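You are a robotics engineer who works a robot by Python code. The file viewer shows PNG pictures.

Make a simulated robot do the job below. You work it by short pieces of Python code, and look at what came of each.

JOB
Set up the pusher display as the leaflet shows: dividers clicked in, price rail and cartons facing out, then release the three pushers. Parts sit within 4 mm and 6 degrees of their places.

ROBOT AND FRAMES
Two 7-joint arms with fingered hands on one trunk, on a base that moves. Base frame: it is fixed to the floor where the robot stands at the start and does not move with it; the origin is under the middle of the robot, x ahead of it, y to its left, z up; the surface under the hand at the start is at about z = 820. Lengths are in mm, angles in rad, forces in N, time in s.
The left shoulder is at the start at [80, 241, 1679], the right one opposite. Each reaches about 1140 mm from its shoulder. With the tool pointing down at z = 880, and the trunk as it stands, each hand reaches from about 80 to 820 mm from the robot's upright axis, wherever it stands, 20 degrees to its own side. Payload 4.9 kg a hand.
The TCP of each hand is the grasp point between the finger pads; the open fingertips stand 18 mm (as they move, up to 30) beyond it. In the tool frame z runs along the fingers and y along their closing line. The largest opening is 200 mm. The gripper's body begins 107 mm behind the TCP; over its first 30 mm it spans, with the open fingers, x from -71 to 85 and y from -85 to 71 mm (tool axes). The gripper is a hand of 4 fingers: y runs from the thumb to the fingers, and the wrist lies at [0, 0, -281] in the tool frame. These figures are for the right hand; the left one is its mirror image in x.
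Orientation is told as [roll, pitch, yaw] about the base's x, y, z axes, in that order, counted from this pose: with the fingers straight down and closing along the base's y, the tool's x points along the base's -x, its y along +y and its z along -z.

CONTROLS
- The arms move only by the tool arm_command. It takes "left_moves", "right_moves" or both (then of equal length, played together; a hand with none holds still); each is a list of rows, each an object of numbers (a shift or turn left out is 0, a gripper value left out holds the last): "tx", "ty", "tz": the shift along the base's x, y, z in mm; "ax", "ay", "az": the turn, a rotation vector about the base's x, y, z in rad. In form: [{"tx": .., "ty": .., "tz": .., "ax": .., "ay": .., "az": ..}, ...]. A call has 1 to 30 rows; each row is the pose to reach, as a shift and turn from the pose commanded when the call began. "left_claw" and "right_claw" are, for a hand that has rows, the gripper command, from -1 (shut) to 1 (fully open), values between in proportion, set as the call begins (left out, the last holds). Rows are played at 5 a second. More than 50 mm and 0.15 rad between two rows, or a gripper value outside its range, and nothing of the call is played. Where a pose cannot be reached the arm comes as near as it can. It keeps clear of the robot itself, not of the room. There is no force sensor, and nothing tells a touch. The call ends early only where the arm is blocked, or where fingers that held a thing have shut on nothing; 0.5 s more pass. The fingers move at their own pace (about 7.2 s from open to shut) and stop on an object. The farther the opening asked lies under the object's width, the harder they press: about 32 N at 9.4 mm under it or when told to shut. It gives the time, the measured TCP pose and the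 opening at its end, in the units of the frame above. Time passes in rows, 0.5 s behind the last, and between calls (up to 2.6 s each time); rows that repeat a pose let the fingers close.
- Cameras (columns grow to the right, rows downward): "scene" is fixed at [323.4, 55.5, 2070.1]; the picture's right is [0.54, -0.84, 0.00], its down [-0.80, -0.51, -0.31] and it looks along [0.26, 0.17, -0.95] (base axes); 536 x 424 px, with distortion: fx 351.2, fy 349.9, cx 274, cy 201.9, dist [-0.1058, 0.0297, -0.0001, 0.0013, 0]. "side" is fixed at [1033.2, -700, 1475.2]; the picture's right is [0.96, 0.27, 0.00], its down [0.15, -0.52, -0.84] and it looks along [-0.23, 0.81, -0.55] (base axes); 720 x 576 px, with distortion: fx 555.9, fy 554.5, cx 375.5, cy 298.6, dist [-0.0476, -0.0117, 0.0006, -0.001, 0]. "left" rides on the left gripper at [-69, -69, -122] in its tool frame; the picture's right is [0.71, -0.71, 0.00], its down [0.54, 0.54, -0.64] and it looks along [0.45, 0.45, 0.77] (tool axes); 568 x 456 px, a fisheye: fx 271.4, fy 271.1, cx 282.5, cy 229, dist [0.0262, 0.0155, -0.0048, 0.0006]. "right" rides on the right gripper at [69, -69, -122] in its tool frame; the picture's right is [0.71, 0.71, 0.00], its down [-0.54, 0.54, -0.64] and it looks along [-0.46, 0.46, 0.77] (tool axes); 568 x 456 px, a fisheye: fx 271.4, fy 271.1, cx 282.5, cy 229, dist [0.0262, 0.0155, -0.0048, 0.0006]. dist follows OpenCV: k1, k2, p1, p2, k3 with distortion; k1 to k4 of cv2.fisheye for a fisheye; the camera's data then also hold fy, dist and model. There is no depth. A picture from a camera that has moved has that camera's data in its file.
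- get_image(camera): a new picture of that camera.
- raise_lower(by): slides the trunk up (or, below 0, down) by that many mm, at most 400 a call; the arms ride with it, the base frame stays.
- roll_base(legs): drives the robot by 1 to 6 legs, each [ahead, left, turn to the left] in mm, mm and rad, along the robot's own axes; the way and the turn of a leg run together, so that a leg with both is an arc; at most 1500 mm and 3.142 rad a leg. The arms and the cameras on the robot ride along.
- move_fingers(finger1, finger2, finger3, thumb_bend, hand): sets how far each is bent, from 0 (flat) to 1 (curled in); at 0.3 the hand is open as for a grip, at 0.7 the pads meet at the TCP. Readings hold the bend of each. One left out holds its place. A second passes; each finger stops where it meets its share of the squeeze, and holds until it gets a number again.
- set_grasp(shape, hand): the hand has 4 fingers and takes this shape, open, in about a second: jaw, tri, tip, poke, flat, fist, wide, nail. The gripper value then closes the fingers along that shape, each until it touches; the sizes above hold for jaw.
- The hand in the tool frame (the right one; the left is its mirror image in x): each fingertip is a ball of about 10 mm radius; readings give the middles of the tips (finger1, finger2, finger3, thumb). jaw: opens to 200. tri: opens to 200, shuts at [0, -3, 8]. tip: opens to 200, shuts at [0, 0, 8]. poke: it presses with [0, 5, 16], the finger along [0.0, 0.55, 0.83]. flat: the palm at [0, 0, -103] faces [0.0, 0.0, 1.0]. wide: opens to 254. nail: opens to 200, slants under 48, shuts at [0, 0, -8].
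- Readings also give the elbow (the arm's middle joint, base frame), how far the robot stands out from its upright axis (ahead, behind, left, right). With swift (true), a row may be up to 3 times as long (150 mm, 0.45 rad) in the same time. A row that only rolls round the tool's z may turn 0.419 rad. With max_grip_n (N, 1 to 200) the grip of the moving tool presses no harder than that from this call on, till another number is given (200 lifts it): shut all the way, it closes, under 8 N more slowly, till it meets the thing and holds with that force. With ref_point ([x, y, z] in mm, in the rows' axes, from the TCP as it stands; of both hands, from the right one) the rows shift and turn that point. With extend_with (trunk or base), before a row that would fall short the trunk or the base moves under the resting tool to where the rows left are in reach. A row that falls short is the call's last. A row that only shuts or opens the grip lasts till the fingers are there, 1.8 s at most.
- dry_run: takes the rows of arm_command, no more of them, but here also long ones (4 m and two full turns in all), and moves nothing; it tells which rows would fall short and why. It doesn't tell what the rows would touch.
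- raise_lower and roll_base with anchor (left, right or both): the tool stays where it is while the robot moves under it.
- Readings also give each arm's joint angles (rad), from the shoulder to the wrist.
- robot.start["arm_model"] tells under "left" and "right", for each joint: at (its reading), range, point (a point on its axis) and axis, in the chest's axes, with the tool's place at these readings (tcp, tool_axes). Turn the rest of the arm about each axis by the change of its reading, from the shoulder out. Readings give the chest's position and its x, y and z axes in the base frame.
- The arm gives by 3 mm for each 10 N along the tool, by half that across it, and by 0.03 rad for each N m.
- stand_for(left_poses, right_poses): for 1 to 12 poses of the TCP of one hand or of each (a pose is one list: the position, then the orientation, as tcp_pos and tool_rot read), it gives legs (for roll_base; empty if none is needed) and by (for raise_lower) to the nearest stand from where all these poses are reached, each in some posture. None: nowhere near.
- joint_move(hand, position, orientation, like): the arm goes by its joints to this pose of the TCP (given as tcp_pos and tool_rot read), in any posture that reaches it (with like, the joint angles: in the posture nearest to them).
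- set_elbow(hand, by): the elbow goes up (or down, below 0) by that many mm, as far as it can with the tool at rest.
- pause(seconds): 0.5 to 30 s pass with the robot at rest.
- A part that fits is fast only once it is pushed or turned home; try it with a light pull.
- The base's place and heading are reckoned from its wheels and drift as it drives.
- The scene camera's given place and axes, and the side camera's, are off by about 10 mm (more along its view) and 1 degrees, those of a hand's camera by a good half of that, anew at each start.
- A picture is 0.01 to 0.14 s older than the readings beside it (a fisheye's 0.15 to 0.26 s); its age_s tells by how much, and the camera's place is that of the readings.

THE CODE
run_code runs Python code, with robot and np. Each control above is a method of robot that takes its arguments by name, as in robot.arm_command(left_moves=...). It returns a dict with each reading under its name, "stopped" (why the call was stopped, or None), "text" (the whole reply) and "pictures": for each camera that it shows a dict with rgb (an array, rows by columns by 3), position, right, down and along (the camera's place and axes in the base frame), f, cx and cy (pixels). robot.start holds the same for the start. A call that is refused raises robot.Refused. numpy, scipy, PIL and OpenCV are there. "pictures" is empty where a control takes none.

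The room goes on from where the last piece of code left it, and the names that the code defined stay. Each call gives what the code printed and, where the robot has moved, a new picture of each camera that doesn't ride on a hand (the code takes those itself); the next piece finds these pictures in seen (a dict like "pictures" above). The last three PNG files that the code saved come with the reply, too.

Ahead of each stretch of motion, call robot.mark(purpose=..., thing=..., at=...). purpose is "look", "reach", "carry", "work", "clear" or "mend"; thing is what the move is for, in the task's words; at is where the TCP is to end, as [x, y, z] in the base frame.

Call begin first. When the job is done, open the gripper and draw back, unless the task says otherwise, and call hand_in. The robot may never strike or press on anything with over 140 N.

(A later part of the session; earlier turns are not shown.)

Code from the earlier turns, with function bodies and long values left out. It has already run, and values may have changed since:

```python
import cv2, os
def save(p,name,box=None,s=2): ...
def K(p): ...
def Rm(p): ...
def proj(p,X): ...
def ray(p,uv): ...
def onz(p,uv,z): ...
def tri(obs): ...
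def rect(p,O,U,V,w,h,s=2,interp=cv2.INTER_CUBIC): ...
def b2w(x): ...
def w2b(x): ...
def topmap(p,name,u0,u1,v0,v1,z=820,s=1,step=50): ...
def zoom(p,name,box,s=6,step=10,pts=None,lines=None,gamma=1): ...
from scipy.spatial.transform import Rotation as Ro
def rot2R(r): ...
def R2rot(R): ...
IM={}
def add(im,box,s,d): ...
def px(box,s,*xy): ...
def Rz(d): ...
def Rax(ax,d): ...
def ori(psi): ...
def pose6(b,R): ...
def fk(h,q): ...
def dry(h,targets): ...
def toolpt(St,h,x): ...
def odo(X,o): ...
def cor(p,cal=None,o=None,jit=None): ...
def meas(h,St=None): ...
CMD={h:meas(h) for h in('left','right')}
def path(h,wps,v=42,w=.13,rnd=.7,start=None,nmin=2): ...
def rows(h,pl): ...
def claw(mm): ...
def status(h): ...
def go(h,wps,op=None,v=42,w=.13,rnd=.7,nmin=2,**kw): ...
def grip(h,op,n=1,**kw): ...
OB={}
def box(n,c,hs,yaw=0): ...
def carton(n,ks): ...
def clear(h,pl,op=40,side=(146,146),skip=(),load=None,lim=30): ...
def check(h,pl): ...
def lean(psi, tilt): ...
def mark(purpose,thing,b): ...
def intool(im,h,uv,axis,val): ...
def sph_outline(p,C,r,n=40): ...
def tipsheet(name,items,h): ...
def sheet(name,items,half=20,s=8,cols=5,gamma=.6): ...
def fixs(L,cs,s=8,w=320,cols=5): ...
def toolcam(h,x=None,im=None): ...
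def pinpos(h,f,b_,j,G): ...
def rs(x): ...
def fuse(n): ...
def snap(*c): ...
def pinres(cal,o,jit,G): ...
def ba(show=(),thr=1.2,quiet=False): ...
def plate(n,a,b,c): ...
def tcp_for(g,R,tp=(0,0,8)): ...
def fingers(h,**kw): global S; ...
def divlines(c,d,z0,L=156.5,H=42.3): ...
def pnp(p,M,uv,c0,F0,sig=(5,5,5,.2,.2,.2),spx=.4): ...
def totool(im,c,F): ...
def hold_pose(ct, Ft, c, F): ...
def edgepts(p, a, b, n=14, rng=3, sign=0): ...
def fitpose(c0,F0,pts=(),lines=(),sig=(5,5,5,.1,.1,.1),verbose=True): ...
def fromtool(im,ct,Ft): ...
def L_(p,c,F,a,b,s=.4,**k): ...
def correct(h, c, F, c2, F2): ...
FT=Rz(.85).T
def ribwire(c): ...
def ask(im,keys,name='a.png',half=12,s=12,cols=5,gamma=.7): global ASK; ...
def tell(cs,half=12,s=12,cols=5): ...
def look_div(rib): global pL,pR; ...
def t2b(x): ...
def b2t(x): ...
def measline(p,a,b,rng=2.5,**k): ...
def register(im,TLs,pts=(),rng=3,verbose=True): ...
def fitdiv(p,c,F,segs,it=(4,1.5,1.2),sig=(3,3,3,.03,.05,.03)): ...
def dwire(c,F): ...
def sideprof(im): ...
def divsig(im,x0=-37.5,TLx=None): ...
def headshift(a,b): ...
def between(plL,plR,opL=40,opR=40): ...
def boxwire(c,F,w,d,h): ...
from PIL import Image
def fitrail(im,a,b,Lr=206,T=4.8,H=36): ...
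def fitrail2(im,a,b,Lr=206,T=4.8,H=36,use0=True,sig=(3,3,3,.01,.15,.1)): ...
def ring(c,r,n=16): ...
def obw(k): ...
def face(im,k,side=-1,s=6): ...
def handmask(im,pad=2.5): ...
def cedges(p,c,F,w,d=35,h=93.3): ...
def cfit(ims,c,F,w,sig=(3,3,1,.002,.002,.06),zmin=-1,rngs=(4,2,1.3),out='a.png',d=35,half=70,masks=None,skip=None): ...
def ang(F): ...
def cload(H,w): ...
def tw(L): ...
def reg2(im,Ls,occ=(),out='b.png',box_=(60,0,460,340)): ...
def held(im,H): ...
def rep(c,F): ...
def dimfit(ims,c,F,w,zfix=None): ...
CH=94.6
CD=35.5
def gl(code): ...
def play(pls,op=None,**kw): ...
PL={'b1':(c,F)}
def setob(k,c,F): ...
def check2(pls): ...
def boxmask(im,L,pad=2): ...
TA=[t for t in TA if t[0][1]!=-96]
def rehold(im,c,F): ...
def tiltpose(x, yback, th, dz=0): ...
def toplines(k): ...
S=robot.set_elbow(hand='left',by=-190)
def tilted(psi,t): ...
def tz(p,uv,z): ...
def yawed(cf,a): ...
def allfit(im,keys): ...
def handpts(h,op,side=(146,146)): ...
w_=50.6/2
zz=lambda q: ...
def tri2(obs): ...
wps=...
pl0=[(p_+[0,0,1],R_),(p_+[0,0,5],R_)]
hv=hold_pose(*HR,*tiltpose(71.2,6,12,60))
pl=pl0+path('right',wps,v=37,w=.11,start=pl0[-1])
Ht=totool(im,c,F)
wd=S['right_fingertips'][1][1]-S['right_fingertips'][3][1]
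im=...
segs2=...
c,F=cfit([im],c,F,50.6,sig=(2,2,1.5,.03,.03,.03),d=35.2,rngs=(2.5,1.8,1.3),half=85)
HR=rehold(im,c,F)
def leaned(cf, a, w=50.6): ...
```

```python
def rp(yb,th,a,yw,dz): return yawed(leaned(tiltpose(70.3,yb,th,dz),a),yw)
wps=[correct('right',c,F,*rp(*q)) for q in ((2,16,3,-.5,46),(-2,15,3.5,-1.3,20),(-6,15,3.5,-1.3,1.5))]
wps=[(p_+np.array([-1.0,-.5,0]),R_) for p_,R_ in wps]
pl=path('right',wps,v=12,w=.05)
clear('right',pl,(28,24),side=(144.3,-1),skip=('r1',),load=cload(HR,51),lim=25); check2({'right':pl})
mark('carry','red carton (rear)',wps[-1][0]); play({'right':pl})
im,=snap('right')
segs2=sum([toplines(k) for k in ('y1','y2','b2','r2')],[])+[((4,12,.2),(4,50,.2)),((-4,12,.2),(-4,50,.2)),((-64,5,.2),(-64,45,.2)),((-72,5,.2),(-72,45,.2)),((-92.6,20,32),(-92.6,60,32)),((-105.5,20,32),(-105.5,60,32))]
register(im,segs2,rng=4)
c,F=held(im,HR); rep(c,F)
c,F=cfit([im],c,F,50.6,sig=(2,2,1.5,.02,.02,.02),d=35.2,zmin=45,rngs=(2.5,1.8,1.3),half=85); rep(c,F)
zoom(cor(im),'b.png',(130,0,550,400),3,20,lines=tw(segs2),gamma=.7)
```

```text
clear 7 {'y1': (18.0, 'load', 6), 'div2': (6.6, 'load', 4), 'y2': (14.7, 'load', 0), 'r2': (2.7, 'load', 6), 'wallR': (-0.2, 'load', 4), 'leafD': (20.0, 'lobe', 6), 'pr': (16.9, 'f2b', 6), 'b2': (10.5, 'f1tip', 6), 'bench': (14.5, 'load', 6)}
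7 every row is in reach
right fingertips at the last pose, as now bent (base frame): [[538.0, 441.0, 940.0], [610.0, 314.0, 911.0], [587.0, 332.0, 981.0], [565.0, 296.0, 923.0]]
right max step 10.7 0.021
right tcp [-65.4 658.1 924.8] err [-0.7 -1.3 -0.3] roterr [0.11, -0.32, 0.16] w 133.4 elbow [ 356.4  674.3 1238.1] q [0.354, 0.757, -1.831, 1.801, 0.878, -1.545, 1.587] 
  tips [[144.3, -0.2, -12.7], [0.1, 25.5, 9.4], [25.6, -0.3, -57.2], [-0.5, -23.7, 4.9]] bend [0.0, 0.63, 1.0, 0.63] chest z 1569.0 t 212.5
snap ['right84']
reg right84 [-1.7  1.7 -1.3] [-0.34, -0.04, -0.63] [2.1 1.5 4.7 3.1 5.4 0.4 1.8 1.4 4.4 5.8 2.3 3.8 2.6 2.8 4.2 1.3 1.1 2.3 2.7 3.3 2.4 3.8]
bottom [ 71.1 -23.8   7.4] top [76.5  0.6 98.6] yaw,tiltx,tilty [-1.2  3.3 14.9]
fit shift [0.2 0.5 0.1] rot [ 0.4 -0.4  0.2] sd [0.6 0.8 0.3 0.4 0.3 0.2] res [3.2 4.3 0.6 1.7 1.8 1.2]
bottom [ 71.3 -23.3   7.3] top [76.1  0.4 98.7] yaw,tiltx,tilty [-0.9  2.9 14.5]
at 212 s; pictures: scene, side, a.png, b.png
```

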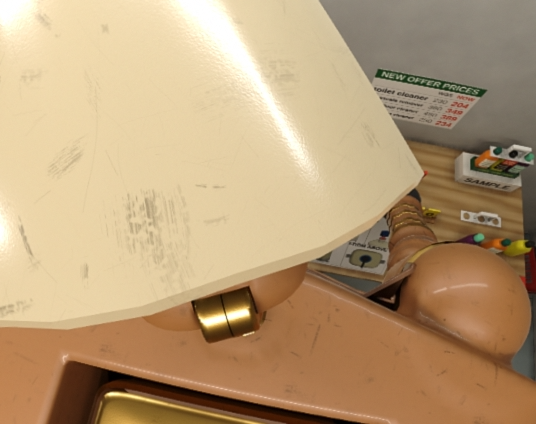

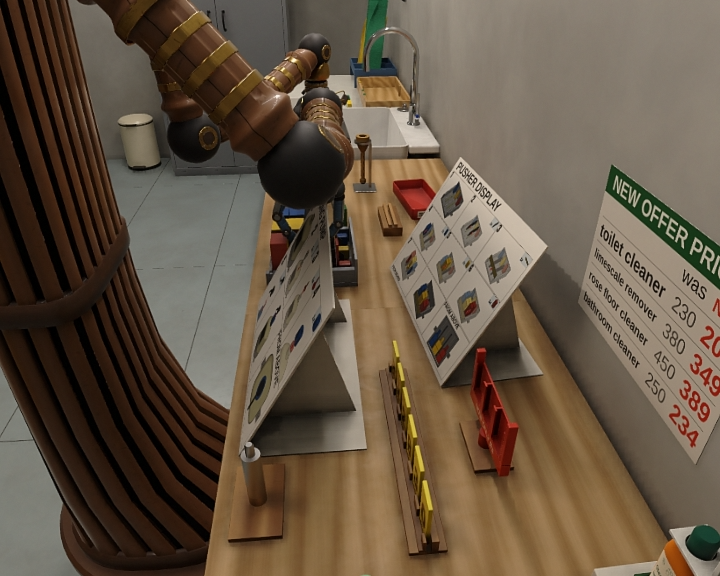

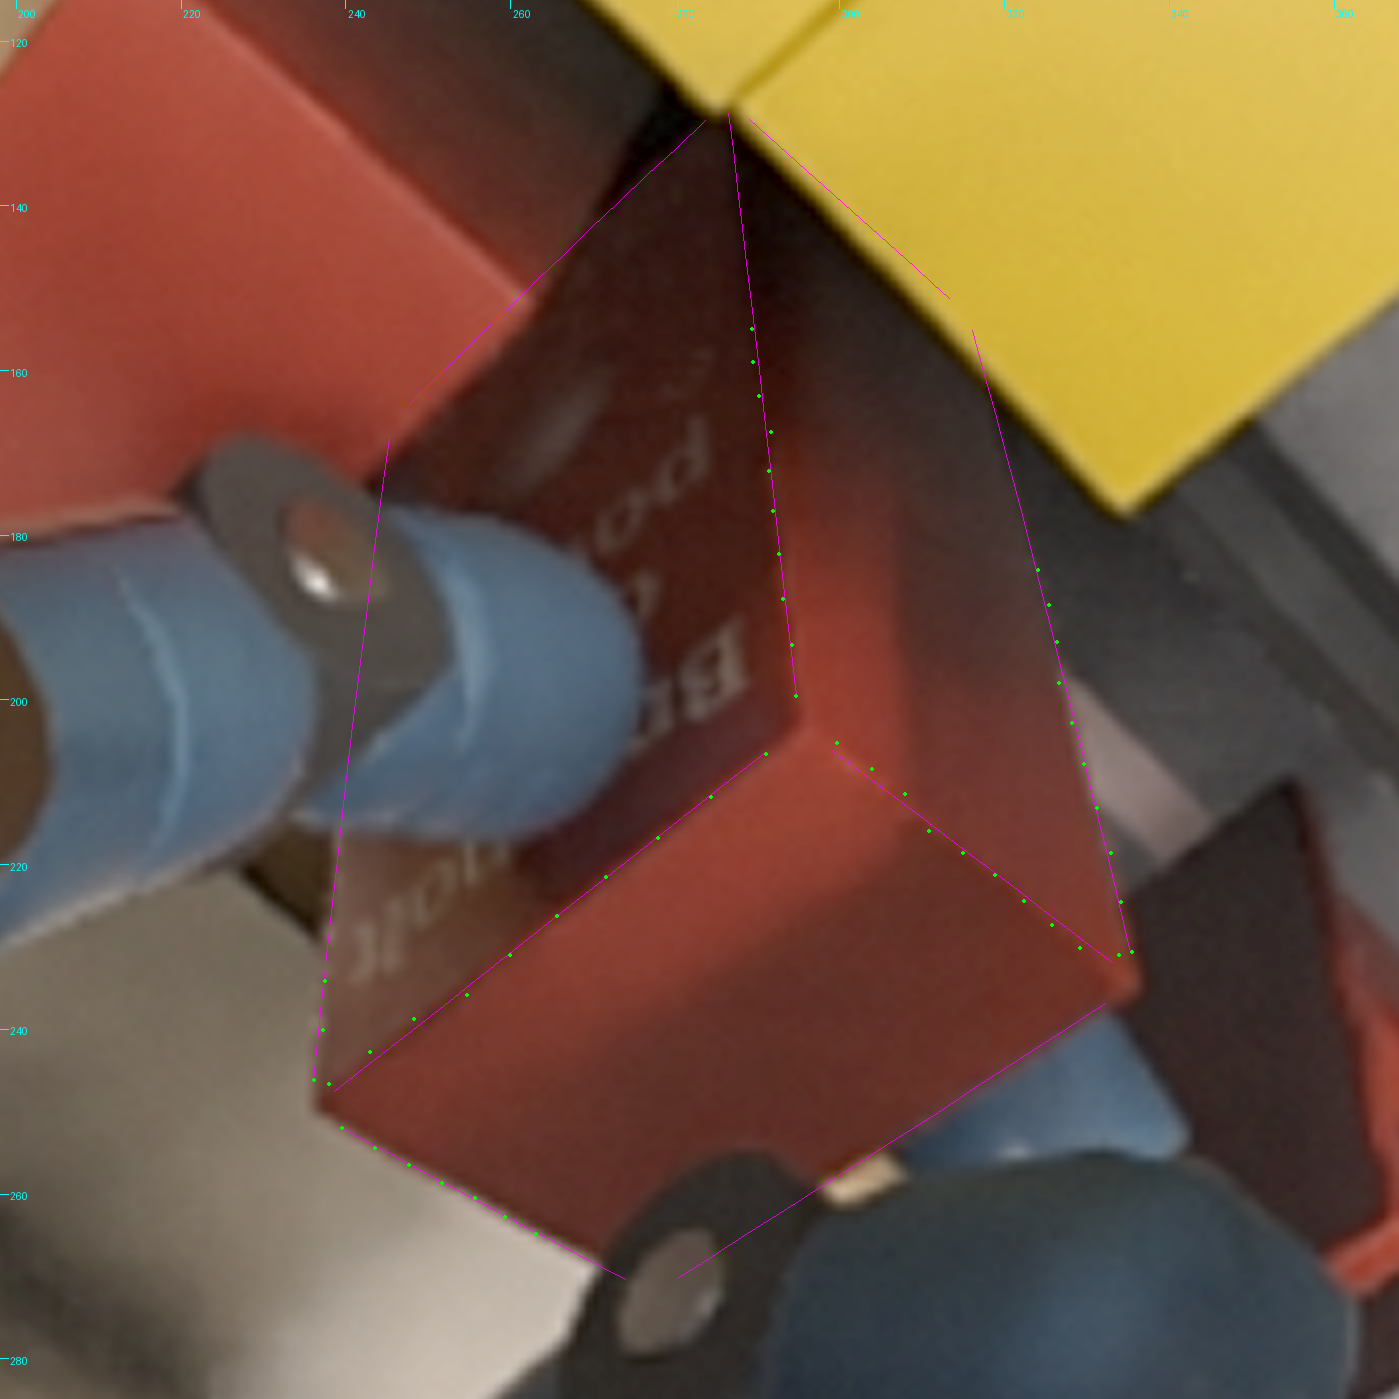

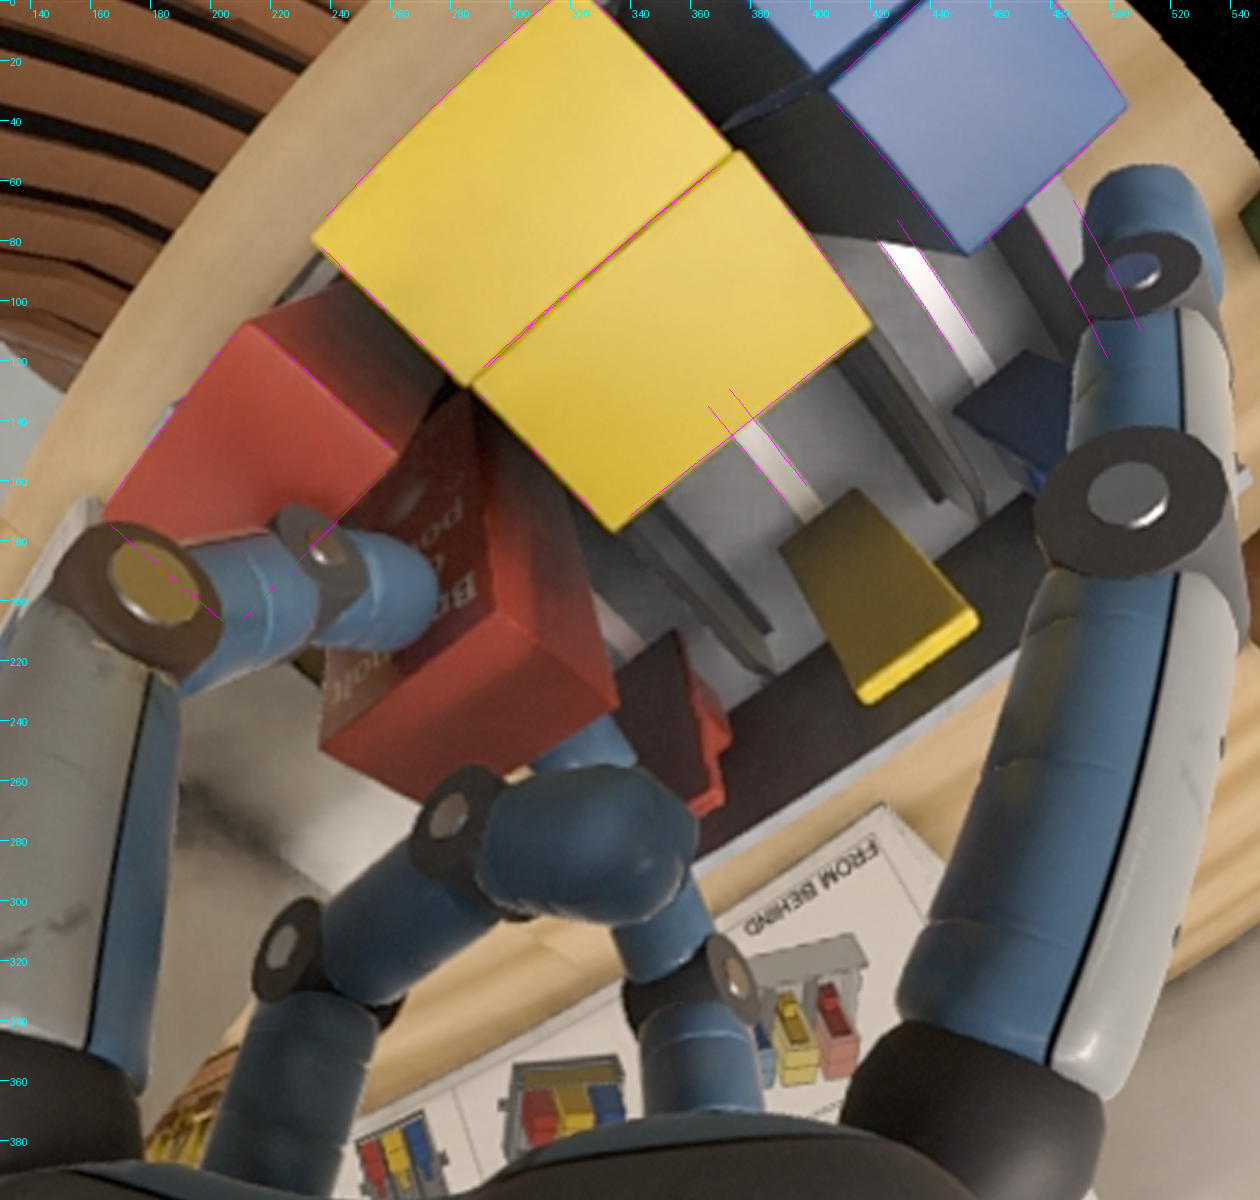

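```python
p_,R_=CMD['right']; tgt=p_+np.array([-.3,0,-1.6])
mark('carry','red carton (rear)',tgt); play({'right':[(tgt,R_)]})
ex=[(tgt+FT[1]*y+[x,0,z],R_) for x,y,z in ((0,0,3),(-.5,-1,7),(-1,-4,11),(-1.5,-9,14),(-2,-14,17),(-2,-14,27),(-2,-6,42),(-2,8,52),(-2,22,56))]
mark('clear','red carton (rear)',ex[-1][0]); fingers('right',finger2=.610,thumb_bend=.631)
im,=snap('right'); register(im,segs2,rng=4)
c,F=cfit([im],*tiltpose(72,-6,13,0),50.6,sig=(3,3,1.5,.04,.03,.04),d=35.2,zmin=45,rngs=(5,2.5,1.3),half=85); rep(c,F)
```

```text
right tcp [-64.9 660.  923. ] err [-0.   0.6 -0.5] roterr [0.11, -0.32, 0.16] w 133.4 elbow [ 356.4  674.3 1238.1] q [0.353, 0.757, -1.831, 1.796, 0.878, -1.543, 1.585] 
  tips [[144.3, -0.2, -12.7], [0.1, 25.5, 9.4], [25.6, -0.3, -57.2], [-0.5, -23.7, 4.9]] bend [0.0, 0.63, 1.0, 0.64] chest z 1569.0 t 213.0
right tcp [-65.4 660.  922.7] err [-0.4  0.5 -0.8] roterr [0.11, -0.32, 0.16] w 132.6 elbow [ 352.5  674.5 1237.9] q [0.351, 0.756, -1.829, 1.794, 0.878, -1.543, 1.585] 
  tips [[144.3, -0.2, -12.7], [-0.1, 32.5, 8.5], [25.6, -0.3, -57.2], [0.1, -20.6, 1.3]] bend [0.0, 0.61, 1.0, 0.62] chest z 1569.0 t 214.3
snap ['right85']
reg right85 [-2.3  1.5 -1.7] [-0.24, -0.02, -0.57] [5.1 1.3 1.7 3.  3.5 0.3 2.7 3.  4.7 3.8 2.1 2.8 2.7 7.  3.7 1.3 1.9 3.3 1.8 2.  3.6 4.2]
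fit shift [-4.7  0.2  2.7] rot [-0.1  0.9  3.4] sd [0.8 1.6 0.6 0.8 0.4 0.3] res [3.1 3.2 3.  4.5 5.1]
bottom [ 67.3 -22.5   7.1] top [68.8 -1.1 99.2] yaw,tiltx,tilty [ 3.2  0.9 13.1]
at 214 s; pictures: scene, side, a.png
```

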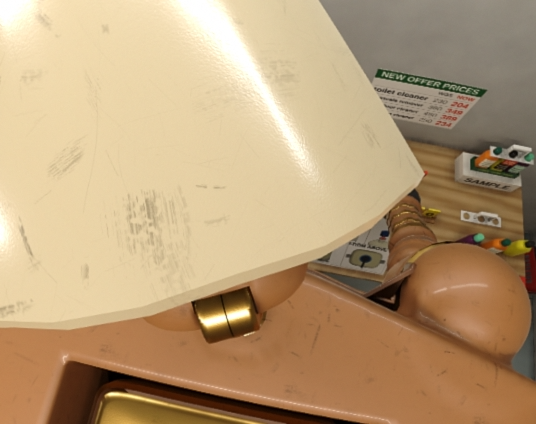

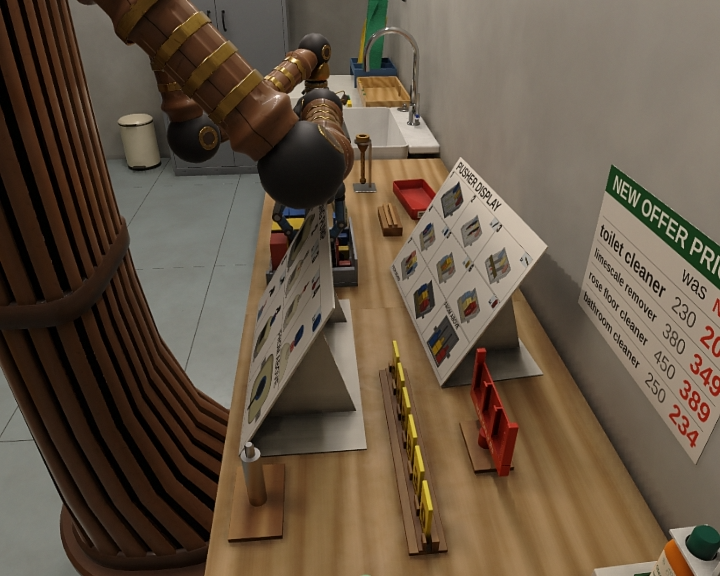

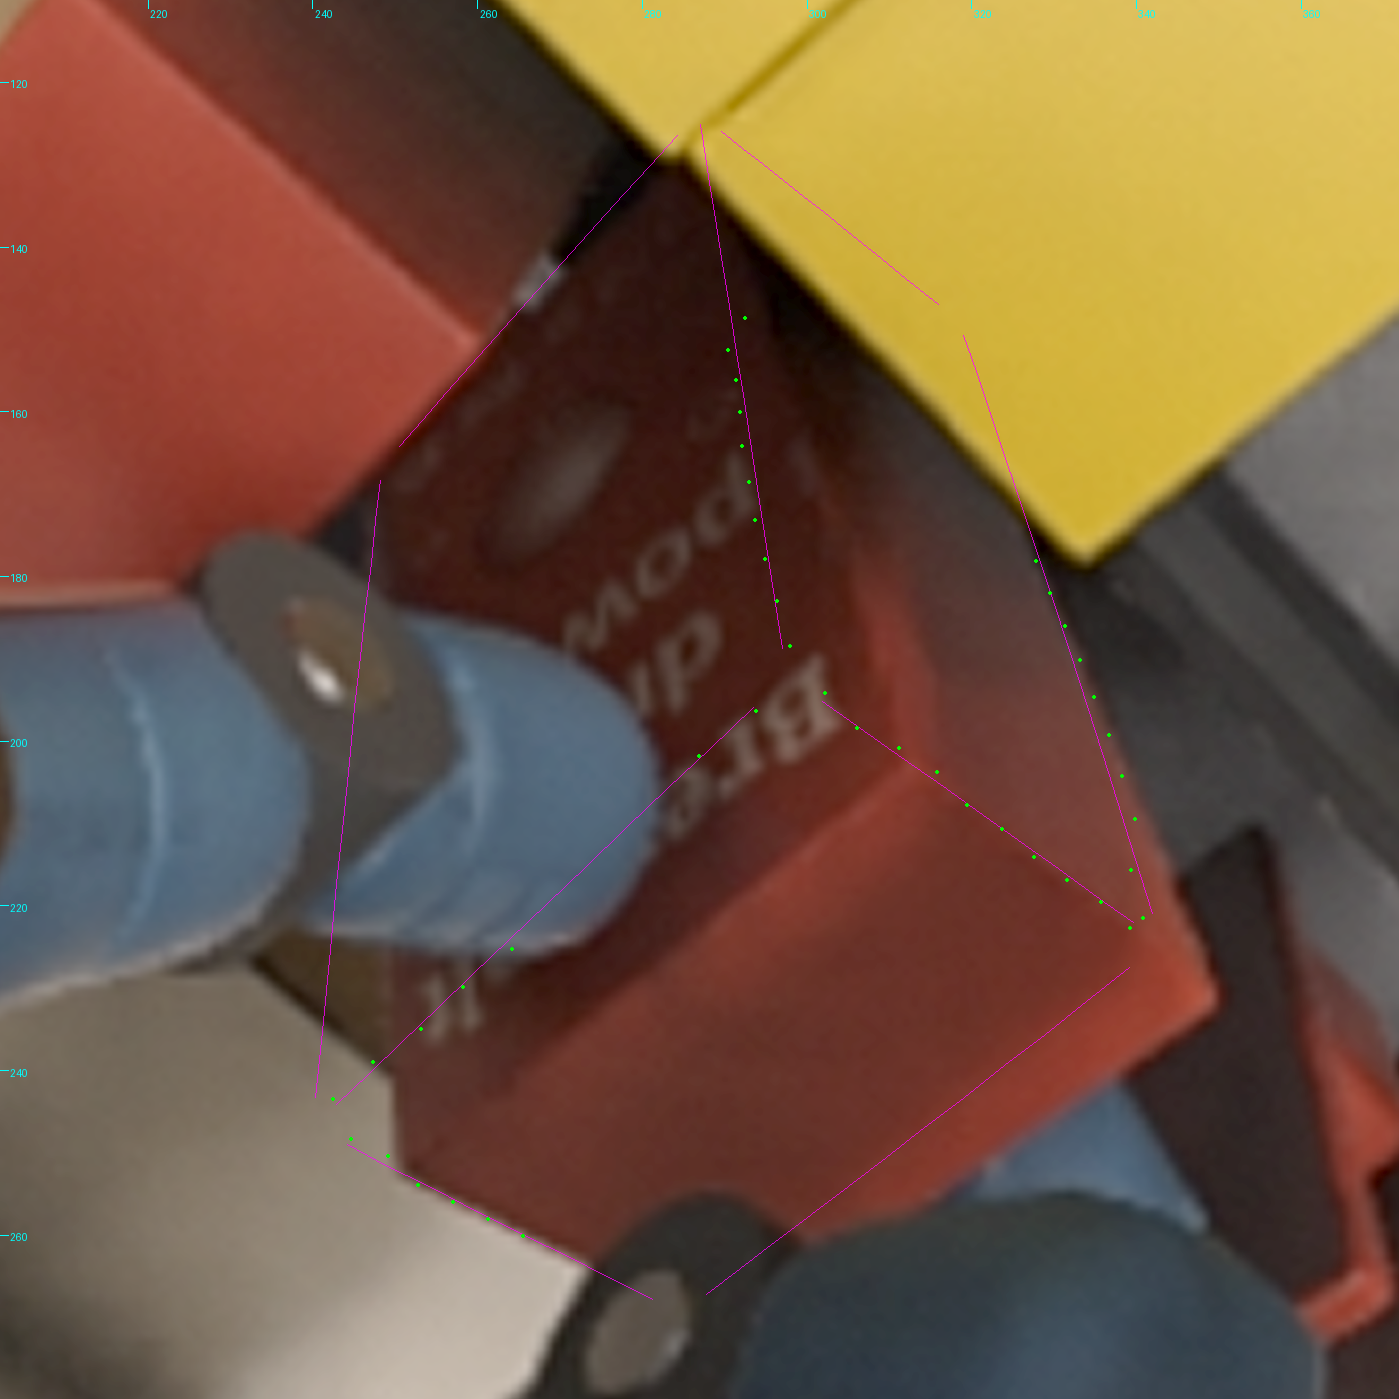

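```python
p=cor(im); zz=lambda q:np.array(q)/8.235+[202,110]
pts=[(p,(-w_,-17.6,CH),zz((935,760)),.6),(p,(w_,-17.6,CH),zz((400,1165)),.6),(p,(-w_,17.6,CH),zz((1222,1000)),.6)]
c,F=fitpose(*tiltpose(71.5,-6,19,0),pts=pts,sig=(2,2,1.,.08,.02,.05)); rep(c,F)
c,F=cfit([im],c,F,50.6,sig=(2,2,1.5,.03,.02,.03),d=35.2,zmin=30,rngs=(2,1.5,1.3),half=85); rep(c,F)
print('rear bottom edge',b2t(c+F[1]*17.6))
r_=robot.get_image(camera='right'); print(r_.get('right_fingertips'),r_.get('right_bend'),r_.get('clock'))
```

```text
fit shift [-1.6  0.1 -0.5] rot [ 0.2 -0.5 -2.5] sd [1.2 1.4 0.6 0.8 0.7 0.6] res [0.1 0.2 0.1]
bottom [ 69.9 -22.9   5.8] top [69.1  7.6 95.4] yaw,tiltx,tilty [-2.2 -0.5 18.8]
fit shift [-1.  -1.3  0.3] rot [-0.2  0.7  2.3] sd [0.5 1.  0.3 0.5 0.3 0.3] res [1.9 3.1 0.1 2.7 2.3 2.3]
bottom [ 68.9 -23.9   6.5] top [69.2  6.9 95.9] yaw,tiltx,tilty [-0.3  0.2 19. ]
rear bottom edge [68.9 -7.3  0.8]
None None None
at 214 s; pictures: a.png
```

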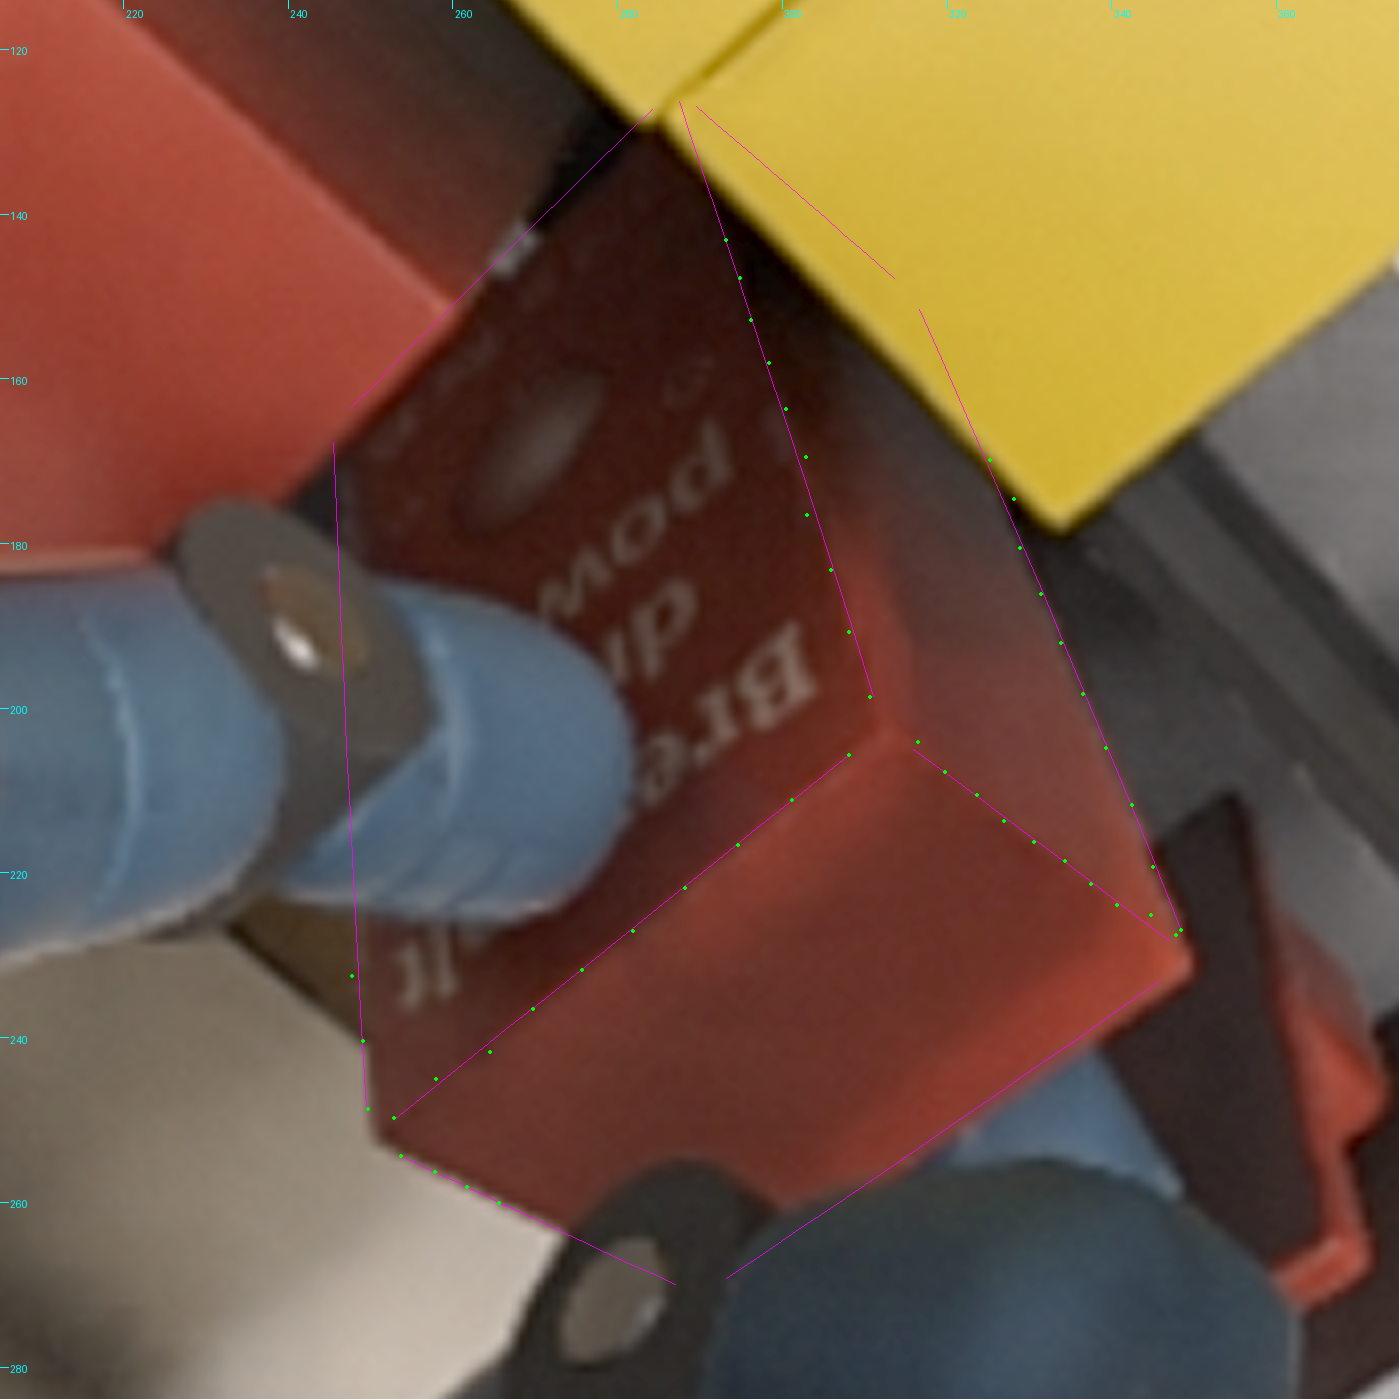

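```python
play({'right':[(tgt+FT[1]*-1+[-1,0,1.5],R_)]},max_grip_n=1)
im,=snap('right'); register(im,segs2,rng=4)
zoom(cor(im),'a.png',(202,110,372,280),7,20,lines=boxwire(c,F,50.6,35.2,CH),gamma=.7)
```

```text
right tcp [-66.7 658.  924.5] err [-0.8 -0.4 -0.5] roterr [0.11, -0.32, 0.16] w 132.8 elbow [ 352.5  674.5 1237.9] q [0.349, 0.756, -1.827, 1.798, 0.878, -1.546, 1.587] 
  tips [[144.3, -0.2, -12.7], [-0.1, 32.5, 8.5], [25.6, -0.3, -57.2], [-0.9, -22.8, 2.7]] bend [0.0, 0.61, 1.0, 0.63] chest z 1569.0 t 215.0
snap ['right86']
reg right86 [-1.6  1.7 -1.9] [-0.27, -0.03, -0.7] [5.  1.  1.5 3.1 3.9 0.5 2.8 1.9 4.8 4.1 2.  3.5 2.2 5.  3.9 1.4 2.  4.  2.7 3.3 3.7 5. ]
at 215 s; pictures: scene, side, a.png
```

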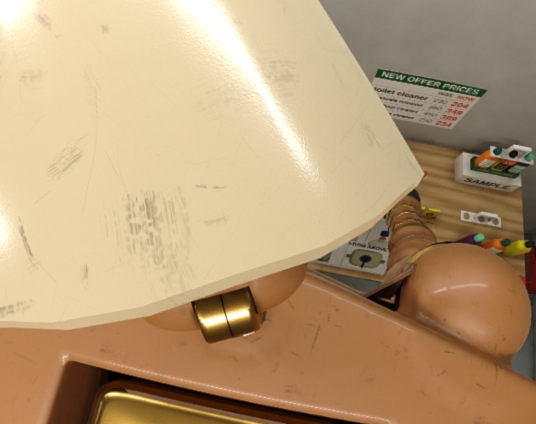

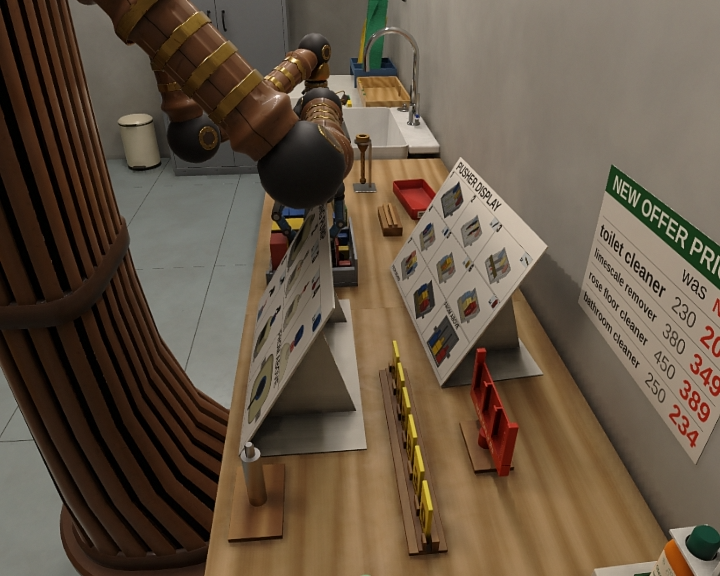

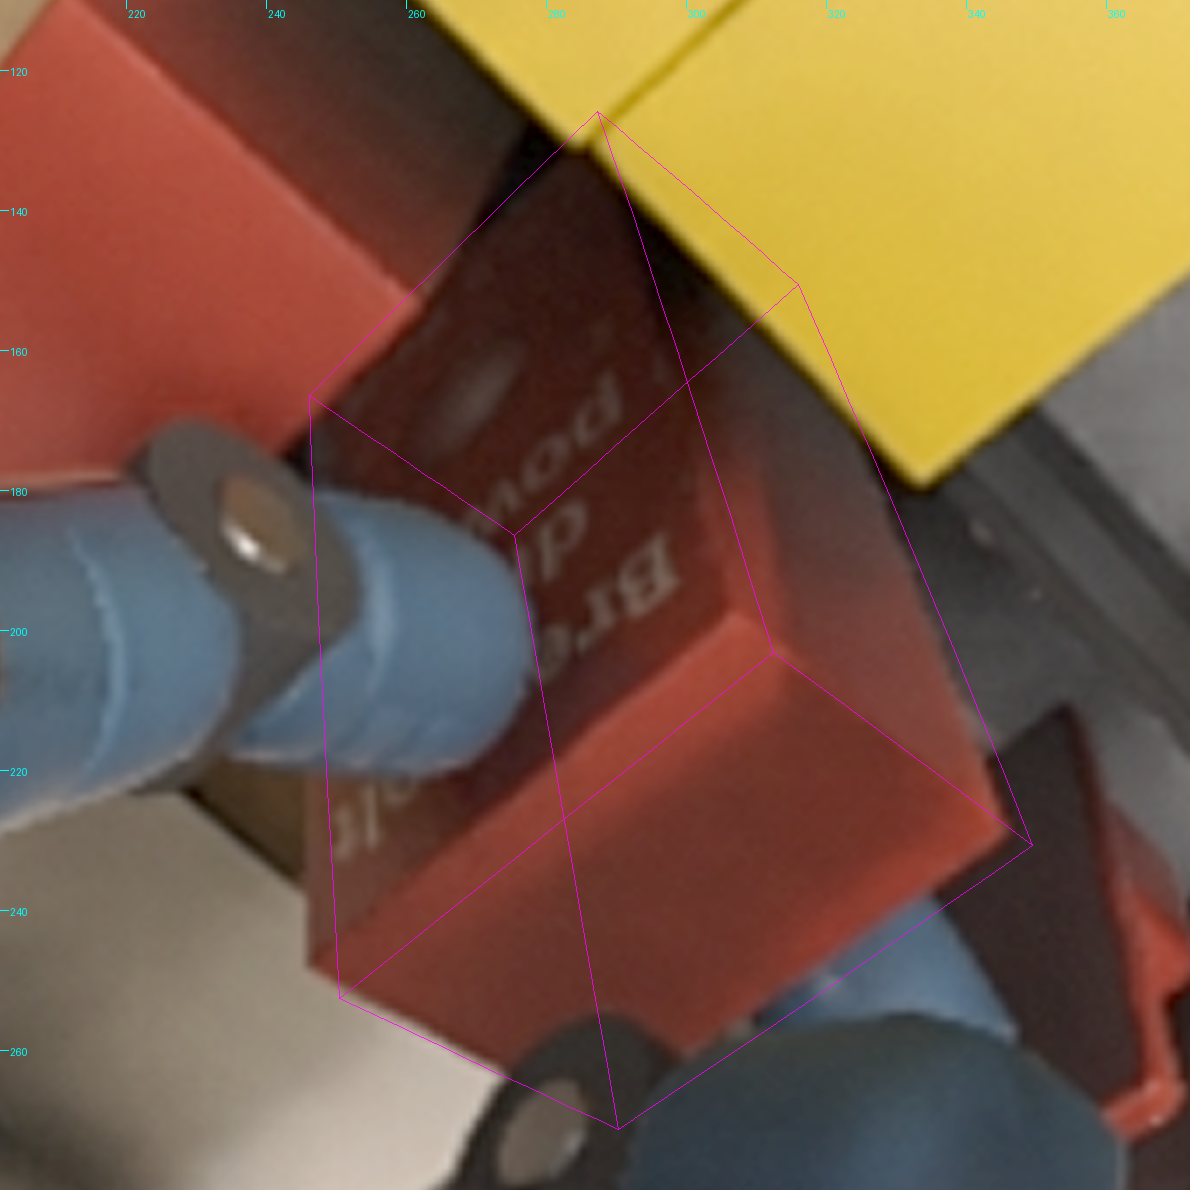

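```python
ex=[(tgt+FT[1]*y+[x,0,z],R_) for x,y,z in ((-1,-1,3),(-1,-1.5,5),(-1,-3,8),(-1,-6,11),(-1,-10,13.5),(-1,-15,16.5),(-1,-15,27),(-1,-6,42),(-1,10,52),(-1,28,55),(-1,38,55))]
mark('clear','red carton (rear)',ex[-1][0]); play({'right':ex})
im,sd=snap('right','side')
segs3=sum([toplines(k) for k in ('y1','y2','b2','r2')],[])+[((4,12,.2),(4,50,.2)),((-4,12,.2),(-4,50,.2)),((-64,5,.2),(-64,45,.2)),((-72,5,.2),(-72,45,.2)),((-92.6,20,32),(-92.6,60,32)),((-105.5,20,32),(-105.5,60,32)),((67.4,5,.2),(67.4,45,.2)),((75.4,5,.2),(75.4,45,.2))]
register(im,segs3,rng=4)
PL['r1']=(t2b([69.5,-25,.5]),FT)
zoom(cor(im),'a.png',(110,0,510,400),3,20,lines=tw(segs3+toplines('r1')),gamma=.7)
zoom(cor(sd),'b.png',(255,150,385,300),7,20,gamma=.7)
```

```text
right tcp [-66.6 698.3 978.3] err [-0.1  0.8 -0.2] roterr [-0.01, -0.31, 0.16] w 132.7 elbow [ 351.3  698.5 1260.6] q [0.325, 0.822, -1.724, 1.822, 0.965, -1.618, 1.569] 
  tips [[144.3, -0.2, -12.7], [-0.6, 33.1, 9.2], [25.6, -0.3, -57.2], [-0.5, -21.9, 3.0]] bend [0.0, 0.61, 1.0, 0.64] chest z 1569.3 t 217.7
snap ['right87', 'side87']
reg right87 [-1.5  0.4 -3.3] [-0.26, 0.02, -0.43] [5.6 0.5 0.4 4.5 1.3 1.5 4.3 2.8 5.5 2.8 3.3 5.5 0.7 2.1 2.7 1.5 0.8 1.3 3.  0.3 0.7 0.7 1.7 0.7]
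at 218 s; pictures: scene, side, a.png, b.png
```

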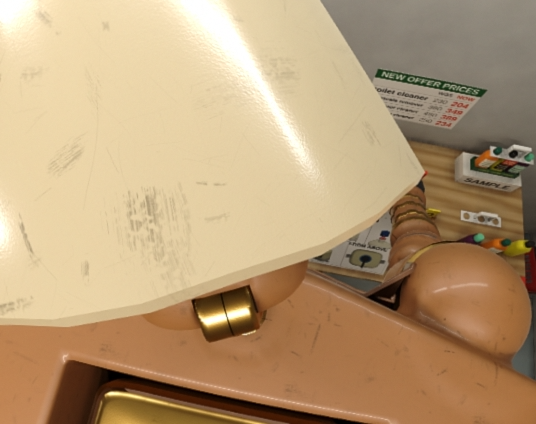

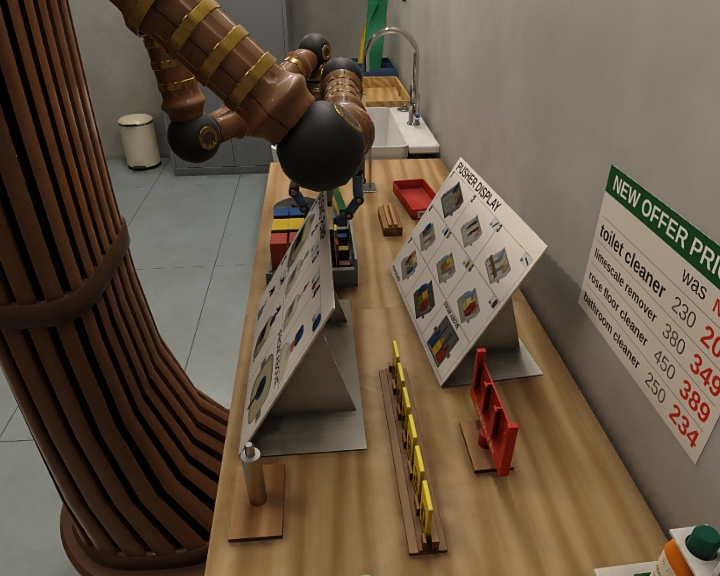

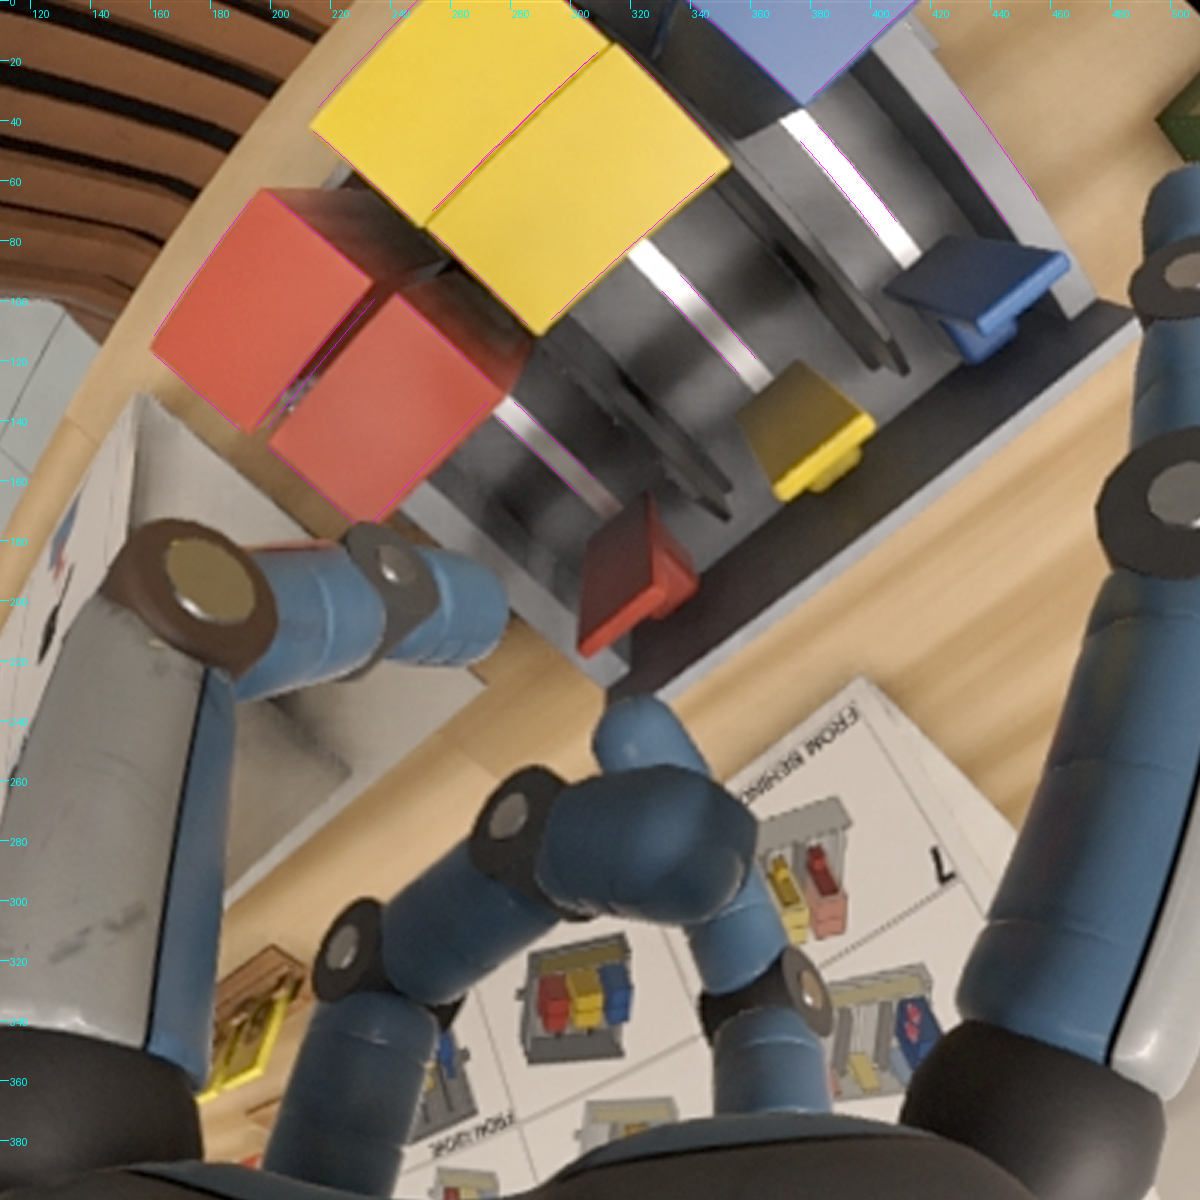

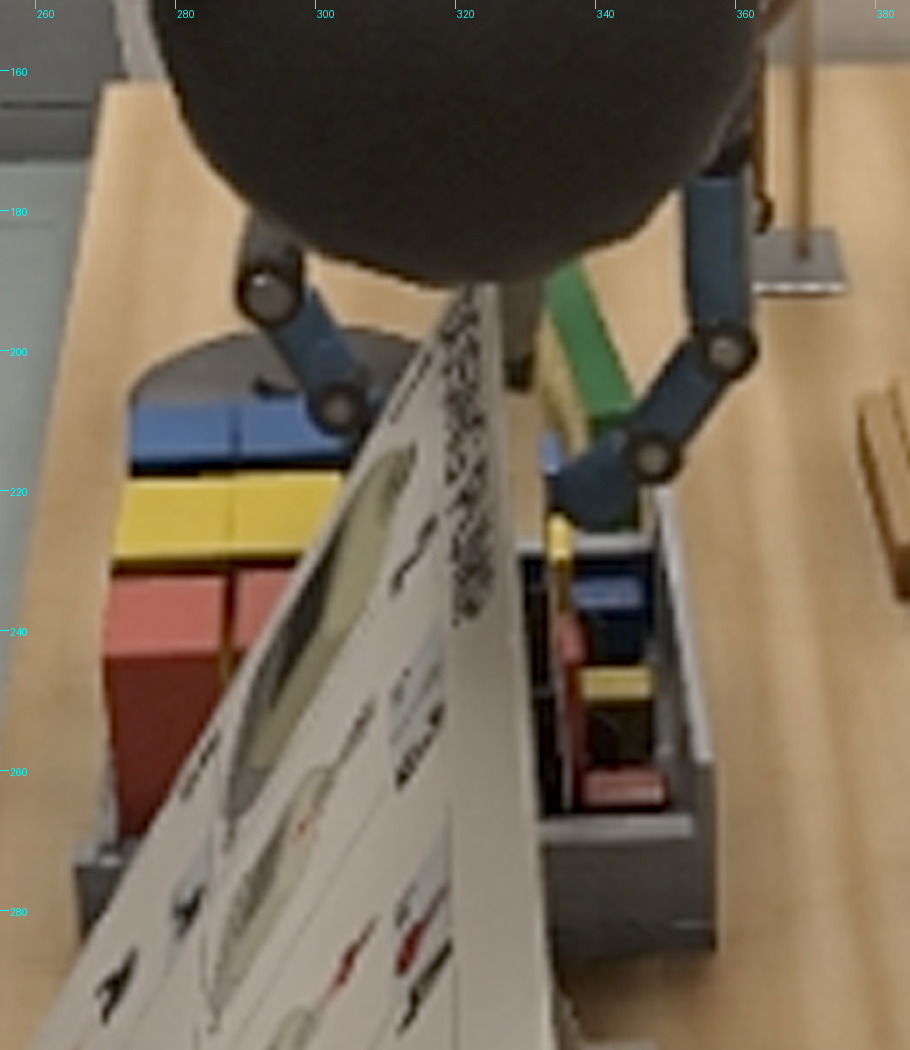

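```python
PL['r1']=(t2b([69.5,-22.5,.5]),FT); allfit(im,['r1','r2','y1','y2'])
cL,FL,hL=OB['leafP']; print(cL,np.round(FL,3).tolist(),hL)
def rect(n,x0=-215,x1=215,y0=-155,y1=155,s=3):
    p=cor(n); xs=np.arange(x0,x1,1/s); ys=np.arange(y1,y0,-1/s); X_,Y_=np.meshgrid(xs,ys)
    up=FL[1] if FL[1][2]>0 else -FL[1]
    P_=cL+X_.reshape(-1,1)*FL[0]+Y_.reshape(-1,1)*up
    q=proj(p,b2w(P_)).reshape(len(ys),len(xs),2).astype(np.float32)
    return cv2.remap(p['rgb'],q[...,0],q[...,1],cv2.INTER_CUBIC)
up=FL[1] if FL[1][2]>0 else -FL[1]
tp=cL-140*FL[0]-105*up; sc=[]
for n in IM:
    try:
        p=cor(n); q=proj(p,b2w(np.array([tp,tp+FL[0],tp+up])))
        d=b2w(tp)-p['position']
        if d@p['along']>0.3*np.linalg.norm(d) and 0<q[0,0]<p['rgb'].shape[1] and 0<q[0,1]<p['rgb'].shape[0]: sc.append((round(abs(np.linalg.det(q[1:]-q[0]))**.5,2),n,q[0].round().tolist()))
    except Exception as e: pass
sc.sort(reverse=True); print(sc[:16])
T=[rect(n,-215,-55,-155,-45,3) for _,n,_ in sc[:9]]
Image.fromarray(np.concatenate([np.concatenate(T[i:i+3],1) for i in (0,3,6)],0)).save('a.png')
```

```text
fit shift [-0.4 -0.5 -0.2] rot [-0.   0.  -0.6] sd [0.2 0.1 0.3 0.1 0.1 0.4] res [2.1 1.6 0.9 2. ]
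r1 bottom [ 69.1 -23.    0.3] top [ 69.1 -23.   94.9] yaw,tiltx,tilty [-0.6  0.   0. ]
fit shift [-0.1 -0.2 -0.2] rot [0.  0.  0.4] sd [0.2 0.2 0.3 0.1 0.1 0.4] res [1.2 1.7 0.9 0.8]
r2 bottom [ 70.9 -63.4   0.3] top [ 70.9 -63.5  94.9] yaw,tiltx,tilty [ 0.1  0.  -0. ]
fit shift [ 0.2  0.5 -0.4] rot [0.  0.  0.6] sd [0.1 0.2 0.4 0.1 0.1 0.4] res [1.9 3.8 1.  1.3]
y1 bottom [  0.  -63.2   0.1] top [  0.  -63.2  94.7] yaw,tiltx,tilty [-0.8  0.  -0. ]
fit shift [0.3 0.4 0. ] rot [-0.  0. -0.] sd [0.1 0.2 0.3 0.1 0.1 0.4] res [4.1 1.8 0.8 0.8]
y2 bottom [ -0.2 -27.6   0.5] top [ -0.2 -27.6  95.1] yaw,tiltx,tilty [-1.  0.  0.]
[104.7 944.4 950.8] [[0.995, 0.102, 0.0], [0.052, -0.5, -0.864], [-0.088, 0.86, -0.503]] [209.9 150.1   2. ]
[(np.float64(1.56), 'right5', [67.0, 118.0]), (np.float64(1.36), 'right4', [100.0, 100.0]), (np.float64(0.97), 'right36', [96.0, 298.0]), (np.float64(0.97), 'right35', [97.0, 297.0]), (np.float64(0.97), 'right34', [97.0, 298.0]), (np.float64(0.97), 'right33', [97.0, 298.0]), (np.float64(0.97), 'right32', [96.0, 298.0]), (np.float64(0.96), 'right31', [98.0, 297.0]), (np.float64(0.94), 'right30', [102.0, 279.0]), (np.float64(0.93), 'right27', [31.0, 257.0]), (np.float64(0.93), 'right26', [31.0, 256.0]), (np.float64(0.93), 'right25', [30.0, 257.0]), (np.float64(0.93), 'right23', [31.0, 256.0]), (np.float64(0.93), 'right22', [30.0, 257.0]), (np.float64(0.93), 'right21', [30.0, 257.0]), (np.float64(0.93), 'right18', [32.0, 257.0])]
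at 218 s; pictures: a.png
```

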